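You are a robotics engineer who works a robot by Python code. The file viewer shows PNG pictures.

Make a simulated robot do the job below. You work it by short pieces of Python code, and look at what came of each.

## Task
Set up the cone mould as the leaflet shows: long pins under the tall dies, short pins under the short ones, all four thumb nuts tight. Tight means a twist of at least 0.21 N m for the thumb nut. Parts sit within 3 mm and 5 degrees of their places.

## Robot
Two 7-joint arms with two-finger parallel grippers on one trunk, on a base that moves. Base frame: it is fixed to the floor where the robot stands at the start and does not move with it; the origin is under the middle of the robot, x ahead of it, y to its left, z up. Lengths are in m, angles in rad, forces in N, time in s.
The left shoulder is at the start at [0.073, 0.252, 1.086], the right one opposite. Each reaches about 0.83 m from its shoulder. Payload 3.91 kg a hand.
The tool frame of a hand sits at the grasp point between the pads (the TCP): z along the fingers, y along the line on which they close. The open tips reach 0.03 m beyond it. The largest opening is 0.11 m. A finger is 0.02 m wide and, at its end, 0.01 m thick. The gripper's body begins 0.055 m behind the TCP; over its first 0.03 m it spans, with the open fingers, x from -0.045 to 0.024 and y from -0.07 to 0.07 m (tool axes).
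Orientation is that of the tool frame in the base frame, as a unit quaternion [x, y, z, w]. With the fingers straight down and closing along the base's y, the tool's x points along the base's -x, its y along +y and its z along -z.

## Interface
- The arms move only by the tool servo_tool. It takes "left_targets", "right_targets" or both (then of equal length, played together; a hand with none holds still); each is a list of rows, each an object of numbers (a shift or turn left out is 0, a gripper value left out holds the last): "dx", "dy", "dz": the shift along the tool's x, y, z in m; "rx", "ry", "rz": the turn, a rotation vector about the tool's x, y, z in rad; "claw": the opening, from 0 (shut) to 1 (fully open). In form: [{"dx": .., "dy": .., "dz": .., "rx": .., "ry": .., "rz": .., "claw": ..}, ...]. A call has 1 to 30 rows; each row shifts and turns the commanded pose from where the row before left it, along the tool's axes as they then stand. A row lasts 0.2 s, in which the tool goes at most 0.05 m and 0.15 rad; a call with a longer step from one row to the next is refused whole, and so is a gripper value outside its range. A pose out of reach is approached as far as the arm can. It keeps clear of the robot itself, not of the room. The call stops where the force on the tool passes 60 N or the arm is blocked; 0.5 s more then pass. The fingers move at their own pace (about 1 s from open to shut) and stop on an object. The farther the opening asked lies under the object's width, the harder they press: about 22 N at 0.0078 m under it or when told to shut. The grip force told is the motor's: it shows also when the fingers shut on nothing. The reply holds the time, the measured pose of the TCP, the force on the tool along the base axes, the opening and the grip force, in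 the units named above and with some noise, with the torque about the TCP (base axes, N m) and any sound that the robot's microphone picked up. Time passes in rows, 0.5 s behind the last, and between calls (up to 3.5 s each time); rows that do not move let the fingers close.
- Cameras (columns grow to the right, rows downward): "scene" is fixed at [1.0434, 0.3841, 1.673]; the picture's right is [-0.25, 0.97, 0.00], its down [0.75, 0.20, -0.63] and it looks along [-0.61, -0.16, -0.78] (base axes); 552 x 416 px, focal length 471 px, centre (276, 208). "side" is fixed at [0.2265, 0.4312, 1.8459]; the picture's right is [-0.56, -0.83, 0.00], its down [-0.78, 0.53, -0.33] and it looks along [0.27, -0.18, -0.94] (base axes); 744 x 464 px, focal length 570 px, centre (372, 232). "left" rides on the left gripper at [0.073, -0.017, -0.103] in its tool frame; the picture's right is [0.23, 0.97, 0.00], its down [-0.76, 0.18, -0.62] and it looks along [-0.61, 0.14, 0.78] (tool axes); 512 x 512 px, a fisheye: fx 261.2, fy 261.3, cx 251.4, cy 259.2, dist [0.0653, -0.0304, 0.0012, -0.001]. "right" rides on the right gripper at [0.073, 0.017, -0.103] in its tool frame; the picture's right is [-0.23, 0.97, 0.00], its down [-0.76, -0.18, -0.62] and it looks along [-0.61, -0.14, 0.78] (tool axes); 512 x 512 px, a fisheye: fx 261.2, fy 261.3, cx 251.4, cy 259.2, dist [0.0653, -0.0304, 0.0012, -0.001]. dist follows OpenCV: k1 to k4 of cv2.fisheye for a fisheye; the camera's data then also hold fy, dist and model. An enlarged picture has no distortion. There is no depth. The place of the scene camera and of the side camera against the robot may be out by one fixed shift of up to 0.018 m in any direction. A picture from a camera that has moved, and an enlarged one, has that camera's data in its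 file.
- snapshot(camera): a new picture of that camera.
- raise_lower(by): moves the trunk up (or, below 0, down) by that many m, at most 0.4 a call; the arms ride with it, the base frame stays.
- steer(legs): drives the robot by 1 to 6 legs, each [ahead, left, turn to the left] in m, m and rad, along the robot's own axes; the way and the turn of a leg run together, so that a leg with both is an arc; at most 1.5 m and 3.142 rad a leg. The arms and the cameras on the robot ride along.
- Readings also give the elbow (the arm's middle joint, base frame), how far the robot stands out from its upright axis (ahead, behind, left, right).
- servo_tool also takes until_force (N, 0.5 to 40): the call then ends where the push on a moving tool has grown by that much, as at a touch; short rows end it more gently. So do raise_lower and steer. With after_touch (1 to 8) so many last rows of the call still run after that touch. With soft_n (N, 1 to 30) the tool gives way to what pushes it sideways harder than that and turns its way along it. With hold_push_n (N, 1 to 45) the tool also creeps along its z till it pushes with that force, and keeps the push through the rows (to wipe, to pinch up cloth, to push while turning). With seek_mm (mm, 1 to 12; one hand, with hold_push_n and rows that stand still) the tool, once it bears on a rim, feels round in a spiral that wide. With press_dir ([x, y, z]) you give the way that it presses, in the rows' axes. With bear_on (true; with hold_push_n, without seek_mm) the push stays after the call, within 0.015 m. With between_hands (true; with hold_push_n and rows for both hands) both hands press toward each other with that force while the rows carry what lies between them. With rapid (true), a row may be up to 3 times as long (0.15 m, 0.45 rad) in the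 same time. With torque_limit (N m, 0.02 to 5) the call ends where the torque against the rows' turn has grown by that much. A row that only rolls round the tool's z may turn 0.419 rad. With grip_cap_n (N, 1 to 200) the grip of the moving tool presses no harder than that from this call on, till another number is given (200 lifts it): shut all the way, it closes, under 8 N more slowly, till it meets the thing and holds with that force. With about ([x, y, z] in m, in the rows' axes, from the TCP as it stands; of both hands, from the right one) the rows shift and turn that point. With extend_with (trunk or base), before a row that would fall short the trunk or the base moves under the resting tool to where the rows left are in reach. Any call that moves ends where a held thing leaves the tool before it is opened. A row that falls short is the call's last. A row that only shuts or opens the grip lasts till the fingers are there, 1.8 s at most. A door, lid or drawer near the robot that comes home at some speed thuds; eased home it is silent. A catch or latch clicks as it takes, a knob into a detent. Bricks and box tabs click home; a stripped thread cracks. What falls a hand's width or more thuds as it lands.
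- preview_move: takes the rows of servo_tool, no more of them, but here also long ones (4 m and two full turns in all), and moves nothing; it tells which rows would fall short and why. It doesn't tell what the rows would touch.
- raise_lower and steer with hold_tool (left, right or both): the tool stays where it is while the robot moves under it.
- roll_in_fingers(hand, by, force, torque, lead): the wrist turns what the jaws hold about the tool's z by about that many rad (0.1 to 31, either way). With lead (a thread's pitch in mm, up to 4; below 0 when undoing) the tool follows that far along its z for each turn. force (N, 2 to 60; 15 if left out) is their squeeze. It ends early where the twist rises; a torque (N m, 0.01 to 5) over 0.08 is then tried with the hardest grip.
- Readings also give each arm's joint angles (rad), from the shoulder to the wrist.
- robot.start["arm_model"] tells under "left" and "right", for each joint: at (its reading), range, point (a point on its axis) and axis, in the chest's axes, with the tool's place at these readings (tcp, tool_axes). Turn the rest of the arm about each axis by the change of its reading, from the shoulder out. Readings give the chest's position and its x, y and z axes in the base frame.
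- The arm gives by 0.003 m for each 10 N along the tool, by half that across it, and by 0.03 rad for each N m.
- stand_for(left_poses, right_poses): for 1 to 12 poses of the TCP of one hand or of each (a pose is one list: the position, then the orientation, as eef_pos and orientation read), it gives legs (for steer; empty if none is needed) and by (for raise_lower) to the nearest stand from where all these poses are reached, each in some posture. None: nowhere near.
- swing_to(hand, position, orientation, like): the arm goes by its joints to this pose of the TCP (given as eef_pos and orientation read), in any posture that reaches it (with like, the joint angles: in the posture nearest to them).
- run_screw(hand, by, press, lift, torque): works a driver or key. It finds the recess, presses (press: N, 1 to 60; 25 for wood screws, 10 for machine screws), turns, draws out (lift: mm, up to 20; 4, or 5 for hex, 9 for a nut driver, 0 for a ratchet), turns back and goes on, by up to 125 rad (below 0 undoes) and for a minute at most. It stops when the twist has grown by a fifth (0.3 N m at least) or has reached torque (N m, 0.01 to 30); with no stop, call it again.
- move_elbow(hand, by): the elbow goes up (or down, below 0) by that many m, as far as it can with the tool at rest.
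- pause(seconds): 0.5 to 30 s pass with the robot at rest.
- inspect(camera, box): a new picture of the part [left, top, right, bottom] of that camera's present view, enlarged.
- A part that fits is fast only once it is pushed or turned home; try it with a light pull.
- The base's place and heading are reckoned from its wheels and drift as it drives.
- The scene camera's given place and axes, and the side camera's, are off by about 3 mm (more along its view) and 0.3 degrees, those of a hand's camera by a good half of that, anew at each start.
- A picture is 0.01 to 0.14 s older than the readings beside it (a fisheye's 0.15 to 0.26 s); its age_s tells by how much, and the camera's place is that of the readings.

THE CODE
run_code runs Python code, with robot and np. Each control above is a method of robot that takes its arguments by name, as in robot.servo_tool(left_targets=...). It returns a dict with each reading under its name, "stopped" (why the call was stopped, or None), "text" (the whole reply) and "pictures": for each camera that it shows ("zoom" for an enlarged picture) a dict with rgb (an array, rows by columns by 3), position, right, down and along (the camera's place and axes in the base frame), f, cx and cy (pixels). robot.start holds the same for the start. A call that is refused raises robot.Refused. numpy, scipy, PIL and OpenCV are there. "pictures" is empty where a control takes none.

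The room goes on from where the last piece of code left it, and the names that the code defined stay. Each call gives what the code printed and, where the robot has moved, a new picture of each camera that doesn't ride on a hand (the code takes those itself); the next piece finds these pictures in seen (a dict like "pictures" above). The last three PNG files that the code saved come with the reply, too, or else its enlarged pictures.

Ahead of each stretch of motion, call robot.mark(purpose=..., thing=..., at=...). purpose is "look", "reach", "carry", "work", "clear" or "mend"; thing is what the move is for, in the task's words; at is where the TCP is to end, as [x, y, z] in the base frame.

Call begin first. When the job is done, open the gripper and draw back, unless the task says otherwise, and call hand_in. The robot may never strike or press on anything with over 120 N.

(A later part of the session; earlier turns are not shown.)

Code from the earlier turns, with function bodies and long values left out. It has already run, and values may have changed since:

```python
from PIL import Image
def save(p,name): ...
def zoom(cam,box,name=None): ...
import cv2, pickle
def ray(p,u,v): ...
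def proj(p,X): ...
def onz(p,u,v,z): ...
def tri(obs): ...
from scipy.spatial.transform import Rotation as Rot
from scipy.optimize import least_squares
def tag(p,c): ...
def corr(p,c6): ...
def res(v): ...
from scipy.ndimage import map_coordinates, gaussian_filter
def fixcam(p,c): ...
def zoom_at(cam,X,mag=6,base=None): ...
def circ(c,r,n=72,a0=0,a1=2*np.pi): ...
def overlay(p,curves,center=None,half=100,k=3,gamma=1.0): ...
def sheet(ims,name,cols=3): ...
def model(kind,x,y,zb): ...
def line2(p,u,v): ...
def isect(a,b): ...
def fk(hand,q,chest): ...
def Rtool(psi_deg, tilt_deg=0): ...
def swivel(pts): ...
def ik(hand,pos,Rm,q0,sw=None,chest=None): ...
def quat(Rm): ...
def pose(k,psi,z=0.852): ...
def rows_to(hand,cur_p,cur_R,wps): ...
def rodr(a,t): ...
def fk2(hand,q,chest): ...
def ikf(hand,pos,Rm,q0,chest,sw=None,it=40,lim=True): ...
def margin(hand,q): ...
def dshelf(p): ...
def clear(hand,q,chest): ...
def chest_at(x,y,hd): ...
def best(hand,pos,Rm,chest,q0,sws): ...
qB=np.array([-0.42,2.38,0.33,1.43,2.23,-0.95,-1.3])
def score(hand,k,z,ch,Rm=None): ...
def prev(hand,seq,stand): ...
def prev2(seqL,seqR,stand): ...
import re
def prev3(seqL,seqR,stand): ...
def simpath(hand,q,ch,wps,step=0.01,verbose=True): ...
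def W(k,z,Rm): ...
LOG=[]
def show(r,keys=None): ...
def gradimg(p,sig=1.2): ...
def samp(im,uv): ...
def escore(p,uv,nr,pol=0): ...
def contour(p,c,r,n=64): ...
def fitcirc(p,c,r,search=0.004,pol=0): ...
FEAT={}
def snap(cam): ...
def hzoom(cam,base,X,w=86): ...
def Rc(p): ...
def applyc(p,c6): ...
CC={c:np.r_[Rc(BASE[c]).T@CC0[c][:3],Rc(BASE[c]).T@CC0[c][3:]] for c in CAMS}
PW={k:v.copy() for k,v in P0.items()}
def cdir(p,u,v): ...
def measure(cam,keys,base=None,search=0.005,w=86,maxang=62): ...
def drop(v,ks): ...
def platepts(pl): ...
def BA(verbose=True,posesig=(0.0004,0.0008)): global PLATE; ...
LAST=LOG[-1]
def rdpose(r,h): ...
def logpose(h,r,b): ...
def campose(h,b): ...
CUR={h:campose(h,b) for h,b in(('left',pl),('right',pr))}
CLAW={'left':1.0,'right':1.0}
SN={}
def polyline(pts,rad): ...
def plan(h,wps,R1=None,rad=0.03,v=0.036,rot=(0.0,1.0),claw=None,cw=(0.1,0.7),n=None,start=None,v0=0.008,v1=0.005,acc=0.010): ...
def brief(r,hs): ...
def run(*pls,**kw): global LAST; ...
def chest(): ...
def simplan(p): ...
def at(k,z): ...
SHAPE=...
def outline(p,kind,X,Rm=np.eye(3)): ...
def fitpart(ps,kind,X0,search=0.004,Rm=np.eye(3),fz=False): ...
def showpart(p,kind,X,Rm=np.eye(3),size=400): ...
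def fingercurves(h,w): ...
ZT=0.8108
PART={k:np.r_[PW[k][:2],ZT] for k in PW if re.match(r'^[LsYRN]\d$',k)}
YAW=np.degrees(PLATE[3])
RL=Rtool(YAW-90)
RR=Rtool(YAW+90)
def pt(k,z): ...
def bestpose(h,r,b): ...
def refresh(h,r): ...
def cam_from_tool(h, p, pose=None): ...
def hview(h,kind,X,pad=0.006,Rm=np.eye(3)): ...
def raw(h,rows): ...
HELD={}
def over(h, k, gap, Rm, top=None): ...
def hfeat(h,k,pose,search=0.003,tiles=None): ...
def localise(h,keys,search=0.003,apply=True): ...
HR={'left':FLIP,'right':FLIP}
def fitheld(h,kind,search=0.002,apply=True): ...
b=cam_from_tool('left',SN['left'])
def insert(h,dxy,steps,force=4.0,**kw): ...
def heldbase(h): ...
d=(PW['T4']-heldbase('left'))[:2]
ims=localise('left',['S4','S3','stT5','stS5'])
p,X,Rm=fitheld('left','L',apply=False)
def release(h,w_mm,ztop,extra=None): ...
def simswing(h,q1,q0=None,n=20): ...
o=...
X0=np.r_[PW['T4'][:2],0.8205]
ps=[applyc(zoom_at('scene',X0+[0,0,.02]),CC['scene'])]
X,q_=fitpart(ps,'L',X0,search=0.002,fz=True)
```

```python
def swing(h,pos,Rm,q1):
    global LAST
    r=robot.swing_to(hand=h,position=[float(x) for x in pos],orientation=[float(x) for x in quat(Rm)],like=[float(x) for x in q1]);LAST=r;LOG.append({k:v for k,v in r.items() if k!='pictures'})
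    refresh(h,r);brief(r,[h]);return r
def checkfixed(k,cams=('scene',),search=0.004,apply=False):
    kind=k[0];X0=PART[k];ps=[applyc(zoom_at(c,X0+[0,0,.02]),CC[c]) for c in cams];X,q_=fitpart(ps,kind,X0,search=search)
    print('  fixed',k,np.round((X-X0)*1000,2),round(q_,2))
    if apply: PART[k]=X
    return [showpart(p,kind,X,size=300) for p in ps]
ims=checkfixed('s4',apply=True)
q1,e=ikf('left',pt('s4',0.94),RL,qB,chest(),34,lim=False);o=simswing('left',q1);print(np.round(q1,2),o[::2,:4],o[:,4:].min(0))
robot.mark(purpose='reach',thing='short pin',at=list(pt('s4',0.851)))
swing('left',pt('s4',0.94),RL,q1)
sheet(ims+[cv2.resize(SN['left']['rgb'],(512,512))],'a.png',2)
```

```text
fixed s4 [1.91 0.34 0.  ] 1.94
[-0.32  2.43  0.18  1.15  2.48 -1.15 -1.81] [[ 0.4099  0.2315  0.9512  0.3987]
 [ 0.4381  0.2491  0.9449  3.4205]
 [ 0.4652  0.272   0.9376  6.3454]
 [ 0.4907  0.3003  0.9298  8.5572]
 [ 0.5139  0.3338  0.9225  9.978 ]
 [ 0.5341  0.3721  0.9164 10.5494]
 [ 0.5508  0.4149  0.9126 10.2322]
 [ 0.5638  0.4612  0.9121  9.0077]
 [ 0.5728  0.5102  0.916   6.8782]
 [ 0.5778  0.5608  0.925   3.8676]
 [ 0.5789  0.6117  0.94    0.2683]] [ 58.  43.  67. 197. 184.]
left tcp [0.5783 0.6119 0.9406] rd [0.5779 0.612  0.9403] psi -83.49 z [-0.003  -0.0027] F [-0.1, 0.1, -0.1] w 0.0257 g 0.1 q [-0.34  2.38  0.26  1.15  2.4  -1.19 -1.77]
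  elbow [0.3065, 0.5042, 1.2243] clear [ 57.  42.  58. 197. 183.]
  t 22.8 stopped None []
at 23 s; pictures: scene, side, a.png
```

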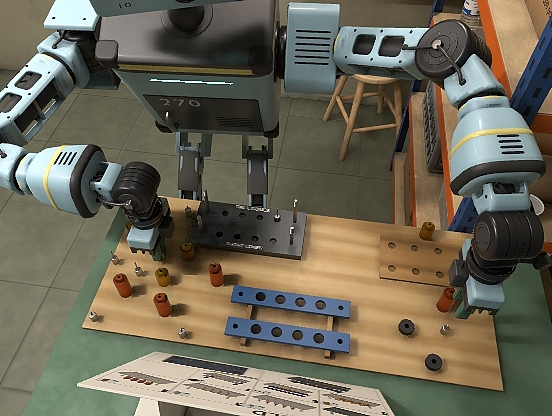

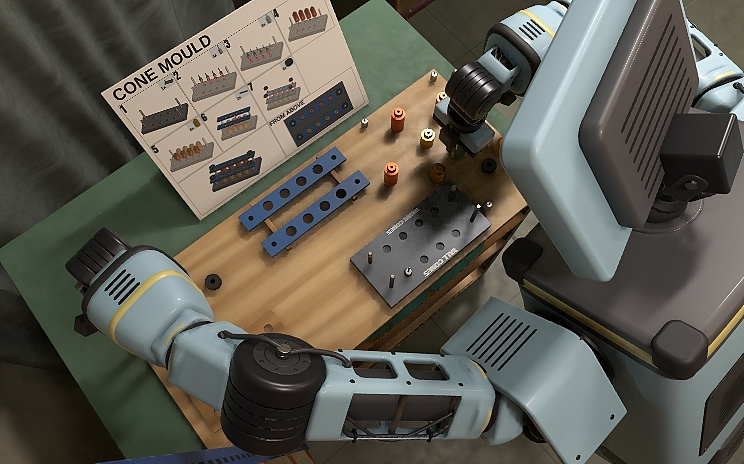

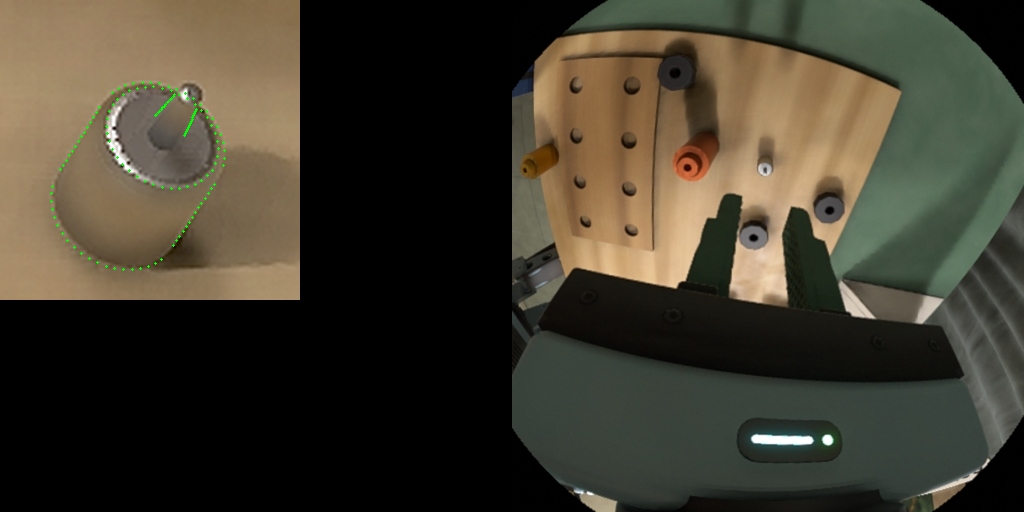

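```python
ZG_PIN=ZT+0.0112+0.029
p=hview('left','s',PART['s4']);X,q_=fitpart([p],'s',PART['s4']);print('s4',(X-PART['s4'])*1000,q_);PART['s4']=X
def both(fl,fr):
    n=max(len(fl(None)['rows']),len(fr(None)['rows']));return fl(n),fr(n)
p0=CUR['right'][0];e=over('right','T3',0.004,RR)
pL=plan('left',[pt('s4',0.89),pt('s4',ZG_PIN)],RL,rad=0.01,v=0.02,acc=0.006)
pR=plan('right',[np.r_[p0[:2],0.942],np.r_[e[:2],0.942],e],RR,rad=[0.045,0.04],v1=0.003)
print(len(pR['rows']),simplan(pL));print(pR['pos'])
t=robot.preview_move(left_targets=pL['rows']+[{'dx':0.}]*(len(pR['rows'])-len(pL['rows'])),right_targets=pR['rows'])['text'];print(t)
if 'every row' in t:
    robot.mark(purpose='carry',thing='long pin',at=list(e-[0,0,0.012]))
    run(pL,pR);save(SN['right'],'a.png')
```

```text
s4 [ 0.4537 -0.498   0.    ] 2.1395008897242676
15 (array([-0.53,  2.37,  0.29,  1.14,  2.4 , -1.02, -1.77]), array([ 53.,  38.,  59., 197., 184.]))
[[0.5643 0.0112 0.8581]
 [0.5643 0.0112 0.8757]
 [0.5641 0.0114 0.9023]
 [0.5558 0.0213 0.9325]
 [0.5351 0.0462 0.942 ]
 [0.5131 0.0726 0.942 ]
 [0.491  0.099  0.942 ]
 [0.469  0.1254 0.942 ]
 [0.447  0.1518 0.942 ]
 [0.427  0.1758 0.9388]
 [0.4156 0.1894 0.9209]
 [0.4137 0.1917 0.9006]
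 [0.4137 0.1917 0.8854]
 [0.4137 0.1917 0.8758]
 [0.4137 0.1917 0.8716]]
every row is in reach
left tcp [0.5809 0.6119 0.8497] rd [0.5813 0.6125 0.8489] psi -83.50 z [0.0008 0.0005] F [0.3, 0.6, 0.0] w 0.0257 g 0.1 q [-0.56  2.32  0.41  1.14  2.28 -1.06 -1.72]
  elbow [0.3179, 0.5163, 1.1709] clear [ 45.  30.  59. 198. 185.]
right tcp [0.4135 0.1897 0.8717] rd [0.4131 0.1896 0.8714] psi 96.62 z [ 0.0002 -0.0002] F [0.0, 0.3, -1.1] w 0.013 g 22.3 q [ 2.05 -0.22 -1.61  1.67  1.51 -1.55  0.39]
  t 26.1 stopped None ["left joints allow a turn about the tool's z of: [1.396, -4.887]", "right joints allow a turn about the tool's z of: [2.618, -3.316]"]
at 26 s; pictures: scene, side, a.png
```

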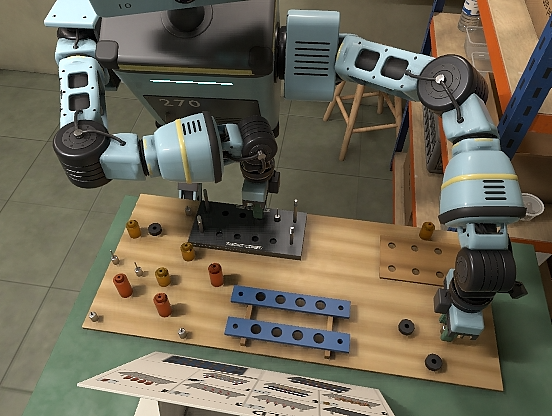

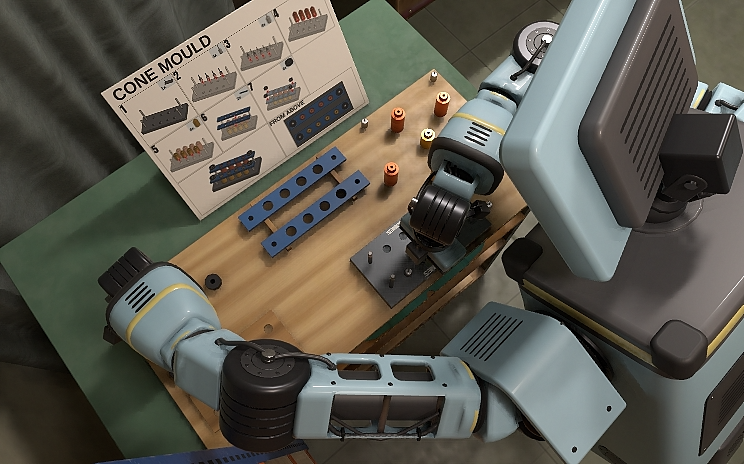

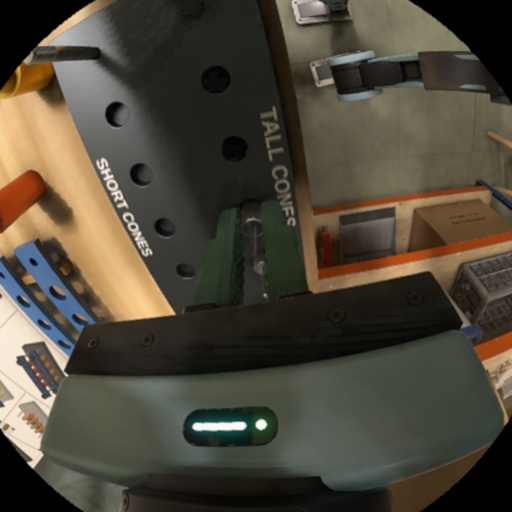

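```python
ims=localise('right',['T1','T2','S1','S2','S3'])
p,X,Rm=fitheld('right','L');print('rel',(heldbase('right')-PW['T3'])*1000)
sheet(ims,'a.png',5)
Image.fromarray(overlay(p,[np.repeat(outline(p,'L',X,Rm)[2],2,0),circ(PW['T3'],0.0077,120)],k=1.4,gamma=0.5)).save('b.png')
p=hview('left','s',PART['s4']);X,q_=fitpart([p],'s',PART['s4']);print('s4 in tool',CUR['left'][1].T@(X-CUR['left'][0])*1000,q_)
```

```text
loc right [-2.03  1.04  1.39] [ 0.  -0.1  0.5] {'T1': 0.14, 'T2': 0.05, 'S1': 0.15, 'S2': 0.14, 'S3': 0.04}
  held right [-0.32 -0.14 38.95] was [-0.2   0.1  38.95] 1.82
rel [-2.016  -0.8152  5.4751]
s4 in tool [-0.187  -1.43   38.8691] 2.2845210788445893
at 26 s; pictures: a.png, b.png
```

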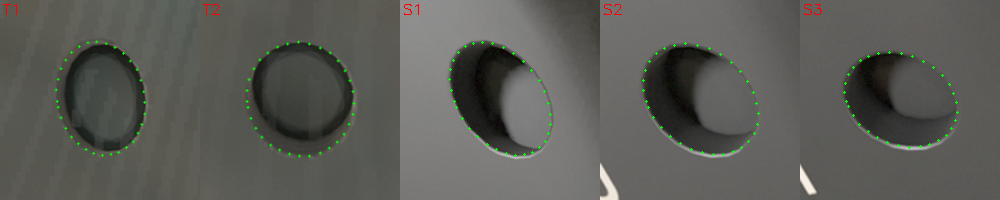

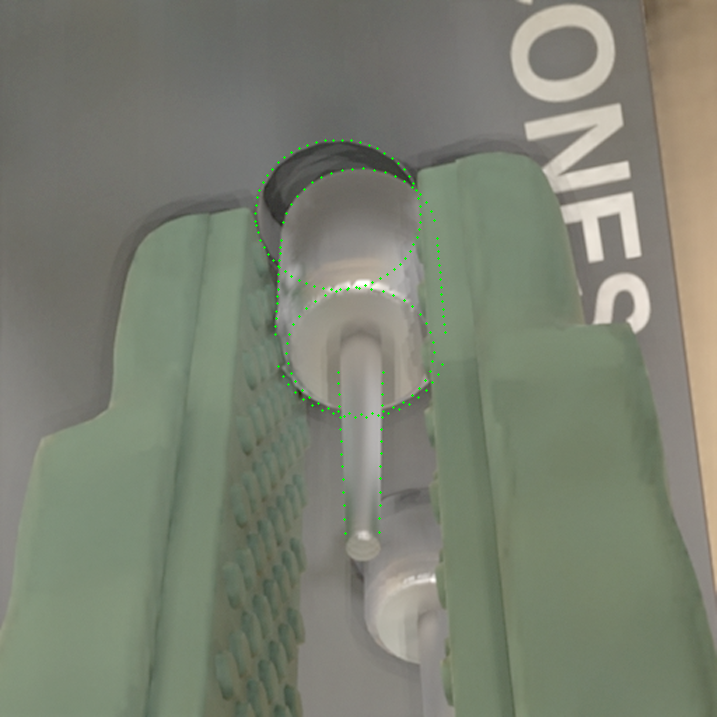

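```python
def shift(h,d,n=2,**kw):
    v=CUR[h][1].T@np.array(d)/n;return run(raw(h,[dict(dx=v[0],dy=v[1],dz=v[2])]*n),**kw)
robot.mark(purpose='carry',thing='long pin',at=list(over('right','T3',-0.008,RR)))
d=PW['T3']+[0,0,0.0015]-heldbase('right');shift('right',d)
keys=['T1','T2','S1','S2','S3']
localise('right',keys);rel=heldbase('right')-PW['T3'];print('rel',rel*1000)
if np.linalg.norm(rel[:2])<0.0015:
    n=int((rel[2]+0.0095)/0.0013)+2
    insert('right',-rel[:2],[0.0005]+[0.0013]*n,force=6)
    localise('right',keys);print('rel',(heldbase('right')-PW['T3'])*1000)
p,X,Rm=fitheld('right','L',apply=False)
Image.fromarray(overlay(p,[circ(PW['T3'],0.0077,120)],k=1.2,gamma=0.5)).save('b.png')
```

```text
right tcp [0.4135 0.1923 0.8675] rd [0.4131 0.1931 0.8678] psi 96.64 z [-0.001 -0.001] F [0.2, -0.2, 0.1] w 0.013 g 21.6 q [ 2.04 -0.22 -1.61  1.66  1.51 -1.55  0.38]
  t 27.0 stopped None ["right joints allow a turn about the tool's z of: [2.618, -3.316]"]
  loc right [-0.15  0.16  0.92] [ 0.  -0.2  0.1] {'T1': 0.13, 'T2': 0.14, 'S1': 0.05, 'S2': 0.15, 'S3': 0.02}
rel [-0.1062  0.8712  0.7913]
right tcp [0.4157 0.1918 0.8595] rd [0.4158 0.1924 0.8593] psi 96.68 z [-0.0003 -0.0008] F [-0.1, 0.3, 0.8] w 0.013 g 22.1 q [ 2.03 -0.22 -1.63  1.66  1.49 -1.54  0.38]
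  t 29.6 stopped stopped in row 10 (right hand): the force on the tool changed by as much as was asked; the commanded pose now lies on the row's line, as far along as the tool got ["right joints allow a turn about the tool's z of: [2.618, -3.316]", "stopped in row 10 (right hand): the force on the tool changed by as much as was asked; the commanded pose now lies on the row's line, as far along as the tool got"]
  loc right [-2.31  0.43  0.52] [ 0.1 -0.1 -0. ] {'T1': 0.12, 'T2': 0.07, 'S1': 0.11, 'S2': 0.05, 'S3': 0.03}
rel [-0.085   0.622  -7.5661]
  held right [ 0.5  -0.03 38.95] was [-0.32 -0.14 38.95] 1.64
at 30 s; pictures: scene, side, b.png
```

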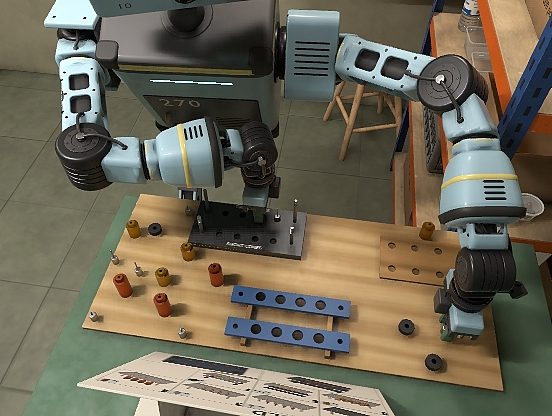

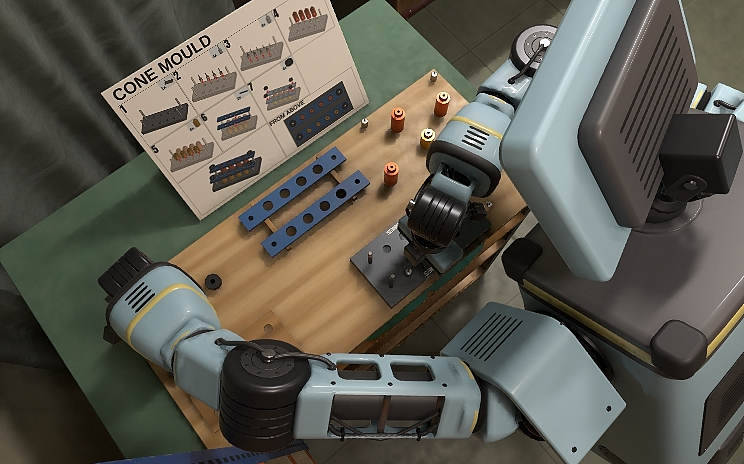

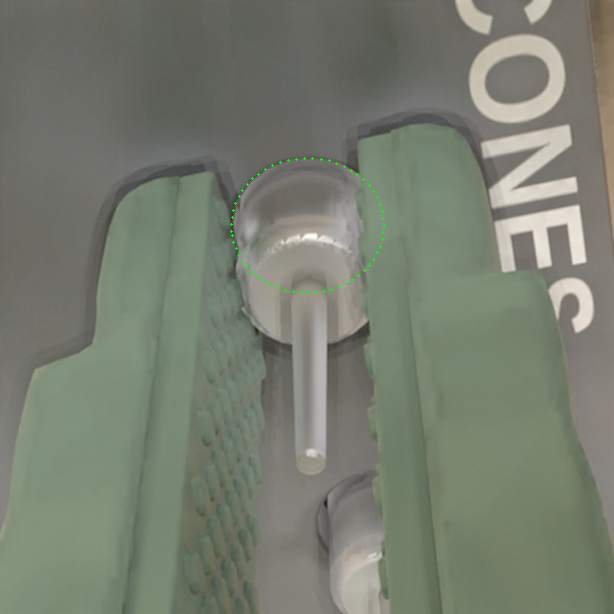

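```python
PLACED={}  # name -> (x,y,r,top)
PART.pop('L4');PART.pop('L3')
for k in('T4','T3'): PLACED[k]=(*PW[k][:2],0.007,0.8667)
def obstacles(skip=()):
    ob={k:(*X[:2],SHAPE[k[0]]['r'],X[2]+SHAPE[k[0]]['h']) for k,X in PART.items()}
    ob.update(PLACED);ob.update({k:(*PW[k][:2],0.004,PW[k][2]) for k in('stT0','stS0','stT5','stS5')})
    for b_ in('B1','B2'):
        if b_ in BARS:
            for i,s in enumerate(np.linspace(-0.02,1.02,14)): c=PW[b_+'a']+s*(PW[b_+'b']-PW[b_+'a']);ob[b_+'_%d'%i]=(*c[:2],0.019,c[2])
    return {k:v for k,v in ob.items() if k not in skip}
BARS={'B1','B2'}
def handpts(w):
    P=[]
    for sg in(-1,1):
        for x in(-.01,0,.01):
            for z in np.linspace(.029,-.055,12):
                for y in(0,.005,.0105)+((.0155,) if z<0.012 else ()): P.append((x,sg*(w/2+y),z))
    P+=[(x,y,-.055) for x in np.linspace(-.024,.024,5) for y in np.linspace(-.062,.062,13)]+[(x,y,-.055) for x in(-.045,-.035) for y in(-.02,0,.02)]
    P+=[(x,y,-.085) for x in(.04,.06,.08,.1) for y in(-.04,-.02,0,.02,.04)]
    return np.array(P)
def gap(pos,R_,w,skip=(),held=None):
    P=handpts(w)
    if held is not None: P=np.r_[P,held]
    P=pos+P@R_.T;ob=obstacles(skip);O=np.array(list(ob.values()))
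    dr=np.maximum(np.hypot(P[:,None,0]-O[:,0],P[:,None,1]-O[:,1])-O[:,2],0);dz=np.maximum(P[:,None,2]-O[:,3],0);d=np.hypot(dr,dz).min(0)
    return round(1000*d.min(),1),list(ob)[d.argmin()]
def heldpts(h,kind):
    r_=SHAPE[kind]['r'];return np.r_[circ(HELD[h],r_,13),circ(HELD[h]-[0,0,0.015],r_,13)]
def pathgap(pl,skip=(),held=None,start=None):
    pos=np.r_[[CUR[pl['h']][0]],pl['pos']];out=[]
    for i in range(len(pl['pos'])):
        for s in(0.25,0.5,0.75,1): out.append(gap(pos[i]+s*(pos[i+1]-pos[i]),pl['Rs'][i],pl['claw'][i]*0.11,skip,held))
    return min(out)
def goto_pick(h,k,Rm,zt,zh,w_rel,w_pick,thing,zg,skip=(),release=True,via=(),rot=(0.2,0.85),rad=None,minclear=6):
    p0=CUR[h][0];c0=CLAW[h]
    if release: CLAW[h]=w_rel/110
    wps=[np.r_[p0[:2],zt]]+list(via)+[pt(k,zt),pt(k,zh)]
    pl=plan(h,wps,Rm,rad=rad or [0.025]+[0.04]*(len(wps)-2),rot=rot,claw=w_pick/110 if abs(w_pick/110-CLAW[h])>0.028 else None,cw=(0.3,0.7))
    g=pathgap(pl,skip);CLAW[h]=c0
    if release: pl['rows']=[{'claw':w_rel/110}]+pl['rows']
    t=robot.preview_move(**{h+'_targets':pl['rows']})['text'];print('rows',len(pl['rows']),'gap',g,t,simplan(pl)[1] if h=='left' else '')
    if 'every row' not in t or g[0]<minclear: print('NOT RUN');return None
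    robot.mark(purpose='reach',thing=thing,at=list(pt(k,zg)));run(pl)
    p=hview(h,k[0],PART[k],pad=0.01);X,q_=fitpart([p],k[0],PART[k],search=0.006);print('  seen',k,np.round((X-PART[k])*1000,2),round(q_,2))
    sheet([showpart(p,k[0],X,size=512),SN[h]['rgb']],'a.png',2)
    return X,q_
for ps in(0,15,30,45): print(ps,gap(pt('L2',ZG_PIN),Rtool(YAW+90+ps),0.026,skip=['L2']))
R_L2=Rtool(YAW+90+30)
res_=goto_pick('right','L2',R_L2,0.94,0.898,26,26,'long pin',ZG_PIN,skip=['T3'])
```

```text
0 (np.float64(4.3), 'R1')
15 (np.float64(6.0), 'R1')
30 (np.float64(11.8), 'R1')
45 (np.float64(16.8), 'Y2')
rows 16 gap (np.float64(13.1), 'R1') every row is in reach 
right tcp [ 0.6129 -0.0159  0.8963] rd [ 0.6127 -0.016   0.8957] psi 126.04 z [-0.0013  0.0023] F [-0.2, -0.4, -0.5] w 0.0265 g 0.1 q [ 2.03  0.49 -1.48  1.83  1.52 -1.64 -0.67]
  t 33.4 stopped None ["right joints allow a turn about the tool's z of: [3.665, -2.269]"]
  seen L2 [ 1.97 -2.7   0.  ] 2.04
at 33 s; pictures: scene, side, a.png
```

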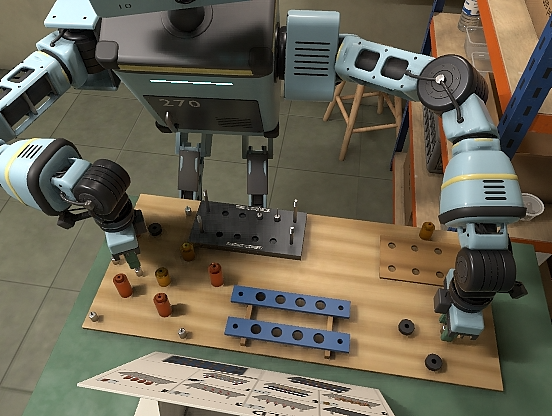

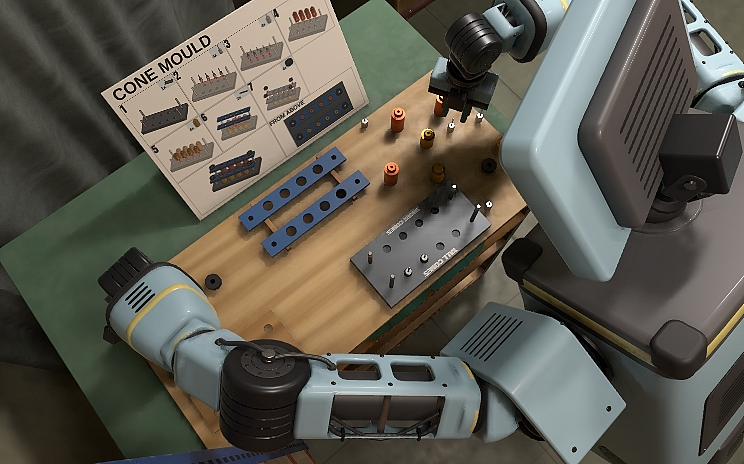

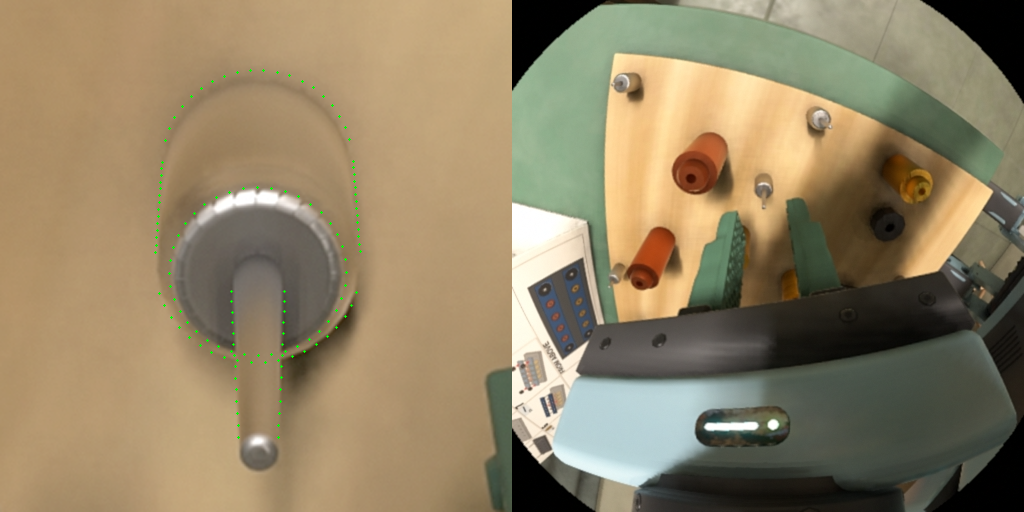

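```python
ims=localise('right',['R1','R2','Y1','N1'],search=0.005)
p=hview('right','L',PART['L2'],pad=0.01);X,q_=fitpart([p],'L',PART['L2'],search=0.005);print((X-PART['L2'])*1000,CUR['right'][0])
sheet(ims,'a.png',4)
```

```text
loc right [-1.34  1.    3.23] [-0.6  0.5 -0.5] {'R1': 0.06, 'R2': 0.06, 'Y1': 0.14, 'N1': 0.07}
[ 0.0173 -0.3681  0.    ] [ 0.6116 -0.0148  0.8995]
at 33 s; pictures: a.png
```

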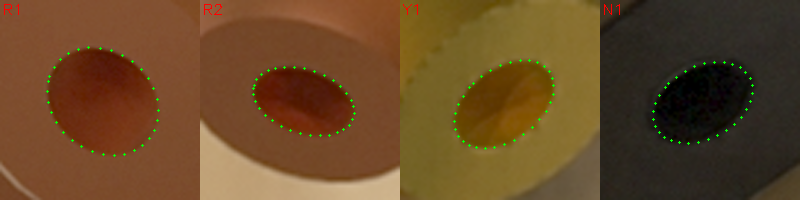

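```python
def grab(h,k,X,Rm,zg,keys,thing,close=0.0):
    p0=CUR[h][0];e=np.r_[X[:2],zg]
    pl=plan(h,[np.r_[X[:2],p0[2]-0.3*(p0[2]-zg)],e],Rm,rad=0.006,v=0.016,acc=0.005,v1=0.003)
    print('  gap',pathgap(pl,[k]));rows=pl['rows']+[{'dx':0},{'claw':close}]
    robot.mark(purpose='reach',thing=thing,at=list(e));run(raw(h,rows))
    return after_grab(h,k,keys)
def after_grab(h,k,keys):
    ims=localise(h,keys,search=0.005) if keys else []
    pos,R_=CUR[h];HR[h]=R_.T@Rot.from_euler('z',0).as_matrix()
    HELD[h]=R_.T@(np.r_[pos[:2],PART[k][2]]-pos);PART.pop(k)
    p,X,Rm=fitheld(h,k[0],search=0.004)
    sheet([showpart(p,k[0],X,Rm,size=400)]+([np.concatenate([np.concatenate((ims+[ims[0]*0]*4)[i:i+2],1) for i in(0,2)],0)] if ims else []),'a.png',2)
grab('right','L2',X,R_L2,ZG_PIN,['R1','R2','Y1','N1'],'long pin')
```

```text
gap (np.float64(11.5), 'R1')
right tcp [ 0.6147 -0.0176  0.8483] rd [ 0.6142 -0.0174  0.8481] psi 126.48 z [-0.0007  0.0003] F [-0.5, 0.0, 0.3] w 0.0127 g 22.1 q [ 1.97  0.49 -1.55  1.82  1.45 -1.56 -0.69]
  t 35.5 stopped None ["right joints allow a turn about the tool's z of: [3.84, -2.269]"]
  loc right [-1.76  1.51 -1.31] [-0.2  0.8 19.6] {'R1': 0.24, 'R2': 0.52, 'Y1': 0.7, 'N1': 2.4}
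  held right [-0.06  0.25 36.19] was [ 0.04 -0.04 36.19] 1.65
at 36 s; pictures: scene, side, a.png
```

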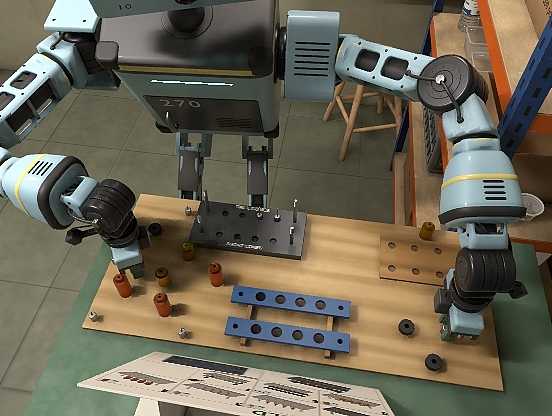

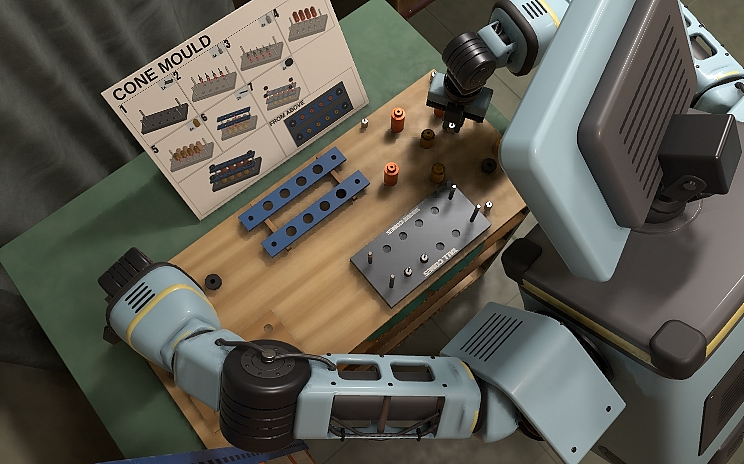

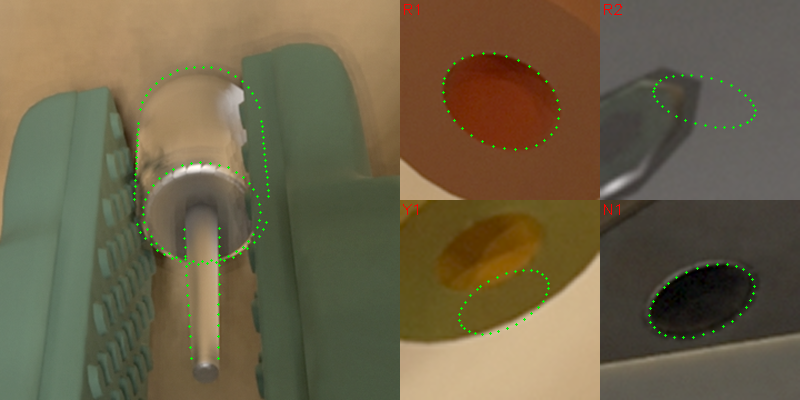

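```python
def visible(h,k,pose=None,w=None):
    pos,R_=pose or CUR[h];b=cam_from_tool(h,SN[h],(pos,R_));w=LAST[h+'_gripper_width'] if w is None else w
    r_=FEAT[k][0]+0.003;C_=circ(PW[k],r_,9);d=PW[k]-b['position']
    if d@b['along']/np.linalg.norm(d)<np.cos(np.radians(58)): return False
    uv=proj(b,C_)
    if uv.min()<12 or uv.max()>500: return False
    s=np.linspace(0.02,0.97,70)[:,None,None];P=(b['position']+s*(C_-b['position'])).reshape(-1,3);T=(P-pos)@R_
    x,y,z=T.T
    if ((x<0.027)&(x>-0.05)&(abs(y)<0.068)&(z<-0.053)).any(): return False
    if ((abs(x)<0.0115)&(abs(y)>w/2-0.001)&(abs(y)<w/2+0.017)&(z<0.031)).any(): return False
    if HOLD.get(h):
        kd=HOLD[h];hb=HELD[h]
        if kd=='B':
            if ((abs(x)<0.122)&(abs(y)<0.019)&(z<hb[2]+.001)&(z>hb[2]-0.009)).any(): return False
        elif ((np.hypot(x-hb[0],y-hb[1])<SHAPE[kd]['r']+0.001)&(z<hb[2])&(z>hb[2]-SHAPE[kd]['h'])).any(): return False
    for n,(ox,oy,orad,top) in obstacles().items():
        if np.hypot(ox-PW[k][0],oy-PW[k][1])<0.005 or (n[0]=='B' and k[0]=='B'): continue
        if ((np.hypot(P[:,0]-ox,P[:,1]-oy)<orad*0.9)&(P[:,2]<top-0.002)).any(): return False
    return True
HOLD={'left':None,'right':'L'}
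def freefeats():
    ks=[k for k in FEAT if k in PART or k[0]=='W' or (k[:2]=='st' and k not in PLACED) or (re.match(r'^[TS]\d$',k) and k not in PLACED) or (k[0]=='B' and k[:2] in BARS) or k[0]=='D']
    return [k for k in ks if k not in GONE]
GONE=set()
def localise(h,keys=None,search=0.005,nmax=6,apply=True):
    pos,R_=CUR[h]
    keys=[k for k in (keys or freefeats()) if visible(h,k)]
    keys=sorted(keys,key=lambda k:np.linalg.norm(PW[k]-pos-R_@[0.03,0,0.03]))[:nmax]
    b=cam_from_tool(h,SN[h]);tiles=[];TP={}
    for k in keys:
        X=PW[k];r_=FEAT[k][0];ring=circ(X,r_+search+0.002,12);p=None
        for t in tiles:
            uv=proj(t,ring)
            if uv.min()>2 and uv.max()<510: p=t;break
        if p is None:
            p=cam_from_tool(h,hzoom(h,b,X,int(max(110,np.ptp(proj(b,ring),axis=0).max()*1.3))//2*2));tiles.append(p)
        TP[k]=p
    if len(keys)<2: print('  loc: too few',keys);return []
    g=np.arange(-search,search+1e-6,0.0005);G=np.stack(np.meshgrid(g,g,g),-1).reshape(-1,3);tot=0
    for k in keys:
        p=TP[k];r_,pol=FEAT[k];uv,nr=contour(p,PW[k],r_,40);c0=proj(p,PW[k])[0];sh=proj(p,PW[k]-G)-c0
        lo=np.floor(sh.min(0));hi=np.ceil(sh.max(0));stp=max(1.,(hi-lo).max()/70);gx=np.arange(lo[0],hi[0]+stp,stp);gy=np.arange(lo[1],hi[1]+stp,stp)
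        M=escore(p,uv[None]+np.stack(np.meshgrid(gx,gy),-1).reshape(-1,1,2),nr[None],pol).reshape(len(gy),len(gx))
        M=gaussian_filter(M,0.00025*p['f']/np.linalg.norm(PW[k]-p['position'])/stp);M=(M-np.median(M))/(M.max()-np.median(M)+1e-9)
        tot=tot+map_coordinates(M,[(sh[:,1]-lo[1])/stp,(sh[:,0]-lo[0])/stp],order=1,mode='nearest')
    tot=tot-0.02*(np.linalg.norm(G,axis=1)/0.003)**2;g0=G[tot.argmax()];D={};ims=[]
    for k in keys:
        p=TP[k];r_,pol=FEAT[k];uv,rr,sc_,ratio=fitcirc(p,PW[k]-g0,r_,0.0007,pol);D[k]=cdir(p,*uv)
        Xf=onz(p,*uv,PW[k][2]-g0[2]);half=int(np.ptp(proj(p,circ(Xf,r_)),axis=0).max()*0.8+8)
        o=cv2.resize(overlay(p,[circ(Xf,rr,64)],Xf,half=half,k=max(1,200/(2*half)),gamma=0.6),(200,200));cv2.putText(o,k,(2,14),0,0.5,(255,0,0),1);ims.append(o)
    def errs(x):
        c=cam_from_tool(h,{},(pos+x[:3],Rot.from_rotvec(x[3:]).as_matrix()@R_));X=(np.array([PW[k] for k in D])-c['position'])@np.c_[c['right'],c['down'],c['along']]
        return np.cross(X,np.array(list(D.values())))
    while True:
        s=least_squares(lambda x:np.r_[errs(x).ravel()/0.00015,x[:3]/0.002,x[3:]/0.0012],np.r_[g0,0,0,0],x_scale=1e-3);e=np.linalg.norm(errs(s.x),axis=1)
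        if e.max()>0.00035 and len(D)>3: D.pop(list(D)[e.argmax()])
        else: break
    print('  loc',h,np.round(s.x[:3]*1000,2),np.round(s.x[3:]*1000,1),{k:round(float(x)*1000,2) for k,x in zip(D,e)},'dropped',[k for k in keys if k not in D])
    if apply: CUR[h]=(pos+s.x[:3],Rot.from_rotvec(s.x[3:]).as_matrix()@R_)
    return ims
def grid(ims,cols=3):
    ims=list(ims)+[np.zeros((200,200,3),np.uint8)]*((-len(ims))%cols or (cols if not ims else 0))
    return np.concatenate([np.concatenate(ims[i:i+cols],1) for i in range(0,len(ims),cols)],0)
def after_grab(h,k,keys=None):
    X0=PART.pop(k);HOLD[h]=k[0];pos,R_=CUR[h];HELD[h]=R_.T@(np.r_[pos[:2],X0[2]]-pos)
    ims=localise(h,keys);pos,R_=CUR[h];HR[h]=R_.T
    HELD[h]=R_.T@(np.r_[(pos+R_@[0,0,HELD[h][2]])[:2],X0[2]]-pos)
    p,X,Rm=fitheld(h,k[0],search=0.004)
    sheet([showpart(p,k[0],X,Rm,size=400),grid(ims)],'a.png',2)
CUR['right']=bestpose('right',LAST,SN['right']);PART['L2']=np.array([0.6128,-0.0148,ZT])
after_grab('right','L2');print(CUR['right'][0])
```

```text
loc right [-1.19  2.51 -1.71] [ 0.2 -1.1  1.5] {'R1': 0.2, 'Y1': 0.19} dropped []
  held right [-0.02  0.31 35.77] was [-0.   -0.   35.77] 1.63
[ 0.6135 -0.0151  0.8466]
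at 36 s; pictures: a.png
```

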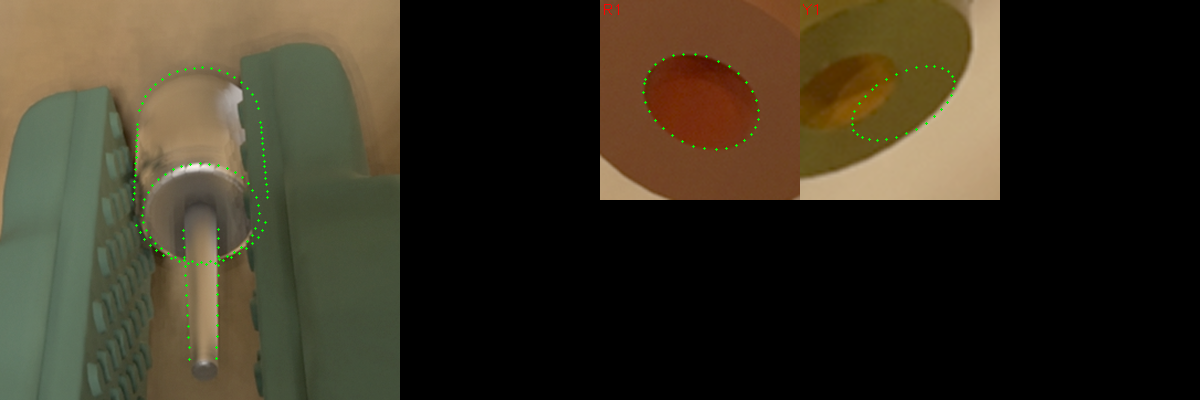

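```python
_contour1=contour
RDIE=0.00701
def contour(p,c,r,n=64):
    if abs(r-RDIE)<1e-7:
        a=_contour1(p,c,0.00275,n);b=_contour1(p,c,0.007,n);return np.r_[a[0],b[0]],np.r_[a[1],b[1]]
    return _contour1(p,c,r,n)
for k in FEAT:
    if re.match(r'^[YR]\d$',k): FEAT[k]=(RDIE,0)
def visible_ang(): pass
CUR['right']=bestpose('right',LAST,SN['right']);PART['L2']=np.array([0.6128,-0.0148,ZT])
after_grab('right','L2');print(CUR['right'][0]);print([(k,visible('right',k)) for k in['N1','Y3','Y2','R2']])
```

```text
loc: too few ['R1']
  held right [-0.88  0.08 37.47] was [ 0.   -0.   37.47] 1.7
[ 0.6147 -0.0176  0.8483]
[('N1', False), ('Y3', False), ('Y2', False), ('R2', False)]
at 36 s; pictures: a.png
```

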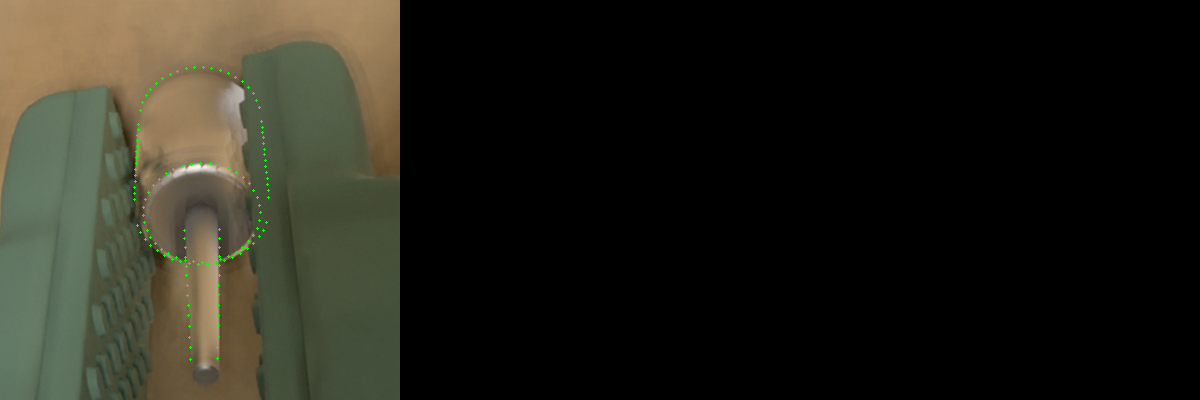

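```python
import inspect as _insp
def visible(h,k,pose=None,w=None):
    pos,R_=pose or CUR[h];b=cam_from_tool(h,SN[h],(pos,R_));w=LAST[h+'_gripper_width'] if w is None else w
    r_=FEAT[k][0];C_=circ(PW[k],r_,9)[:8];d=PW[k]-b['position']
    if d@b['along']/np.linalg.norm(d)<np.cos(np.radians(60)): return False
    uv=proj(b,C_)
    if uv.min()<10 or uv.max()>502 or np.hypot(*(uv-256).T).max()>285: return False
    s=np.linspace(0.02,0.97,90)[:,None,None];P=(b['position']+s*(C_-b['position'])).reshape(-1,3);T=(P-pos)@R_
    x,y,z=T.T
    bad=((x<0.025)&(x>-0.05)&(abs(y)<0.063)&(z<-0.054))|((abs(x)<0.0105)&(abs(y)>w/2-0.001)&(abs(y)<w/2+np.where(z<0.012,0.016,0.011))&(z<0.030))
    if HOLD.get(h):
        kd=HOLD[h];hb=HELD[h]
        if kd=='B': bad|=((abs(x)<0.122)&(abs(y)<0.018)&(z<hb[2]+.001)&(z>hb[2]-0.009))
        else: bad|=((np.hypot(x-hb[0],y-hb[1])<SHAPE[kd]['r']+0.0005)&(z<hb[2])&(z>hb[2]-(0.02 if kd in'Ls' else SHAPE[kd]['h'])))
    for n,(ox,oy,orad,top) in obstacles().items():
        if np.hypot(ox-PW[k][0],oy-PW[k][1])<0.005 or (n[0]=='B' and k[0]=='B'): continue
        if orad==0.007: top=min(top,0.841 if n in PLACED else 0.831)
        bad|=((np.hypot(P[:,0]-ox,P[:,1]-oy)<orad*0.9)&(P[:,2]<top-0.002))
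    return bad.reshape(90,8).any(0).sum()<=1
CUR['right']=bestpose('right',LAST,SN['right']);PART['L2']=np.array([0.6128,-0.0148,ZT])
after_grab('right','L2');print(CUR['right'][0]);print([(k,visible('right',k)) for k in['N1','Y3','Y2','R2','Y1']])
```

```text
loc right [-1.7   0.95  0.93] [-0.   0.2 -0.3] {'R1': 0.03, 'Y1': 0.04} dropped []
  held right [-1.43 -0.09 38.38] was [ 0.   -0.   38.38] 1.73
[ 0.613  -0.0167  0.8492]
[('N1', np.False_), ('Y3', np.False_), ('Y2', np.False_), ('R2', np.False_), ('Y1', np.True_)]
at 36 s; pictures: a.png
```

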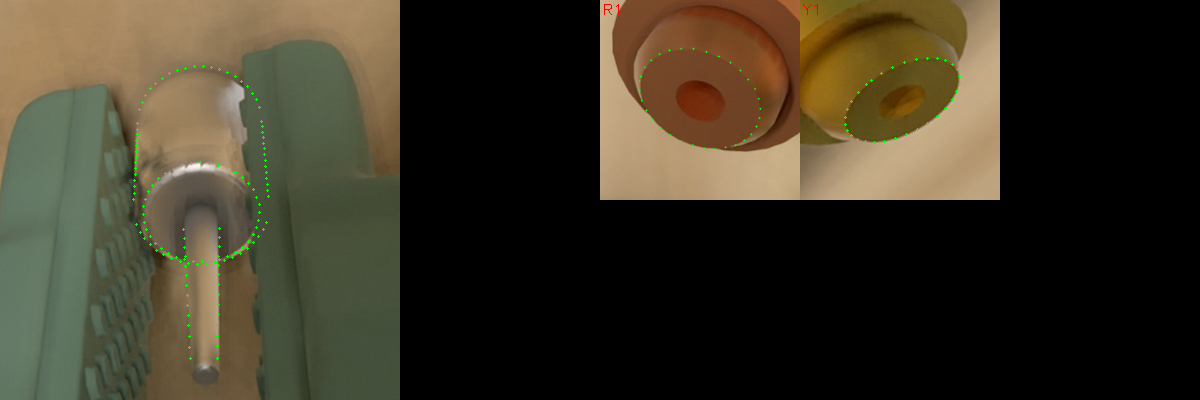

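```python
Z0={'dx':0.0}
def carry(h,k,Rm,zt,thing,gap_=0.004,top=None,via=(),rot=(0.15,0.8),rad=None,depth=0.008,minclear=6,skip=(),lift=None):
    p0=CUR[h][0];e=over(h,k,gap_,Rm,top)
    wps=[np.r_[p0[:2],lift or zt]]+list(via)+[np.r_[e[:2],zt],e]
    pl=plan(h,wps,Rm,rad=rad or [0.04]*(len(wps)-2)+[0.035],rot=rot,v1=0.003)
    g=pathgap(pl,skip=(k,)+tuple(skip),held=heldpts(h,HOLD[h]) if HOLD[h]!='B' else None);pl['rows']+=[Z0,Z0]
    t=robot.preview_move(**{h+'_targets':pl['rows']})['text'];print('rows',len(pl['rows']),'gap',g,t,simplan(pl)[1] if h=='left' else '')
    if 'every row' not in t or g[0]<minclear: print('NOT RUN');return False
    robot.mark(purpose='carry',thing=thing,at=list(e-[0,0,gap_+depth]));run(pl);return True
def seat_pin(h,k):
    kind=HOLD[h];ims=localise(h);p,X,Rm=fitheld(h,kind);rel=heldbase(h)-PW[k];print('  rel',np.round(rel*1000,2))
    im0=overlay(p,[np.repeat(outline(p,kind,X,Rm)[2],2,0),circ(PW[k],0.0077,120)],k=400/512,gamma=0.5)
    if np.linalg.norm(rel[:2])>0.0008:
        v=CUR[h][1].T@np.r_[-rel[:2],min(0,0.0022-rel[2])];run(raw(h,[dict(dx=v[0],dy=v[1],dz=v[2]),Z0,Z0]))
        localise(h);rel=heldbase(h)-PW[k];print('  rel',np.round(rel*1000,2))
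    ok=False
    if np.linalg.norm(rel[:2])<0.002:
        n=int((rel[2]+0.0095)/0.0013)+2
        insert(h,-rel[:2],[0.0005]+[0.0013]*n,force=6)
        localise(h);rel=heldbase(h)-PW[k];print('  rel',np.round(rel*1000,2));ok=rel[2]<-0.0062
    p,X,Rm=fitheld(h,kind,apply=False)
    sheet([im0,overlay(p,[circ(PW[k],0.0077,120)],k=400/512,gamma=0.5),grid(ims)],'b.png',3)
    if ok: PLACED[k]=(*PW[k][:2],0.007,PW[k][2]-0.008+SHAPE[kind]['h']);HOLD[h]=None
    print('seated' if ok else 'NOT SEATED');return ok
if carry('right','T2',RR,0.942,'long pin'): seat_pin('right','T2')
```

```text
rows 18 gap (np.float64(16.1), 'R1') every row is in reach 
right tcp [0.4194 0.1529 0.8698] rd [0.4189 0.1528 0.8701] psi 96.35 z [0.002  0.0009] F [0.5, -0.7, 0.3] w 0.0126 g 21.9 q [ 2.02 -0.1  -1.61  1.81  1.49 -1.56  0.43]
  t 39.2 stopped None ["right joints allow a turn about the tool's z of: [2.618, -3.316]"]
  loc right [-1.55  0.45 -0.13] [ 0.2 -0.3  0. ] {'T1': 0.11, 'S1': 0.04, 'S2': 0.08, 'stT0': 0.06, 'stS0': 0.14, 'B1a': 0.03} dropped []
  held right [-1.86 -0.37 38.38] was [-1.43 -0.09 38.38] 1.83
  rel [0.09 3.13 2.59]
right tcp [0.4205 0.1501 0.8695] rd [0.42   0.1503 0.8702] psi 96.26 z [0.003  0.0007] F [0.1, 0.4, 0.9] w 0.0126 g 21.8 q [ 2.02 -0.09 -1.61  1.82  1.49 -1.56  0.43]
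  t 39.9 stopped None ["right joints allow a turn about the tool's z of: [2.618, -3.316]"]
  loc right [-1.74  0.46  0.46] [ 0.4 -0.1  0.6] {'T1': 0.07, 'S1': 0.06, 'S2': 0.07, 'stT0': 0.07, 'stS0': 0.11, 'Y3': 0.08} dropped []
  rel [1.06 0.28 2.93]
right tcp [0.4183 0.1496 0.8592] rd [0.4183 0.1497 0.8598] psi 96.31 z [0.0018 0.0052] F [-0.8, 0.8, 0.9] w 0.0126 g 21.7 q [ 2.   -0.09 -1.62  1.83  1.46 -1.55  0.44]
  t 42.9 stopped stopped in row 12 (right hand): the force on the tool changed by as much as was asked; the commanded pose now lies on the row's line, as far along as the tool got ["right joints allow a turn about the tool's z of: [2.618, -3.316]", "stopped in row 12 (right hand): the force on the tool changed by as much as was asked; the commanded pose now lies on the row's line, as far along as the tool got"]
  loc right [-1.35 -0.02  0.18] [ 0.4 -0.  -0.2] {'T1': 0.07, 'S1': 0.07, 'S2': 0.07, 'stT0': 0.05, 'stS0': 0.08, 'B1a': 0.01} dropped []
  rel [-0.76 -0.49 -7.66]
  held right [-1.14 -0.2  38.38] was [-1.86 -0.37 38.38] 1.68
seated
at 43 s; pictures: scene, side, b.png
```

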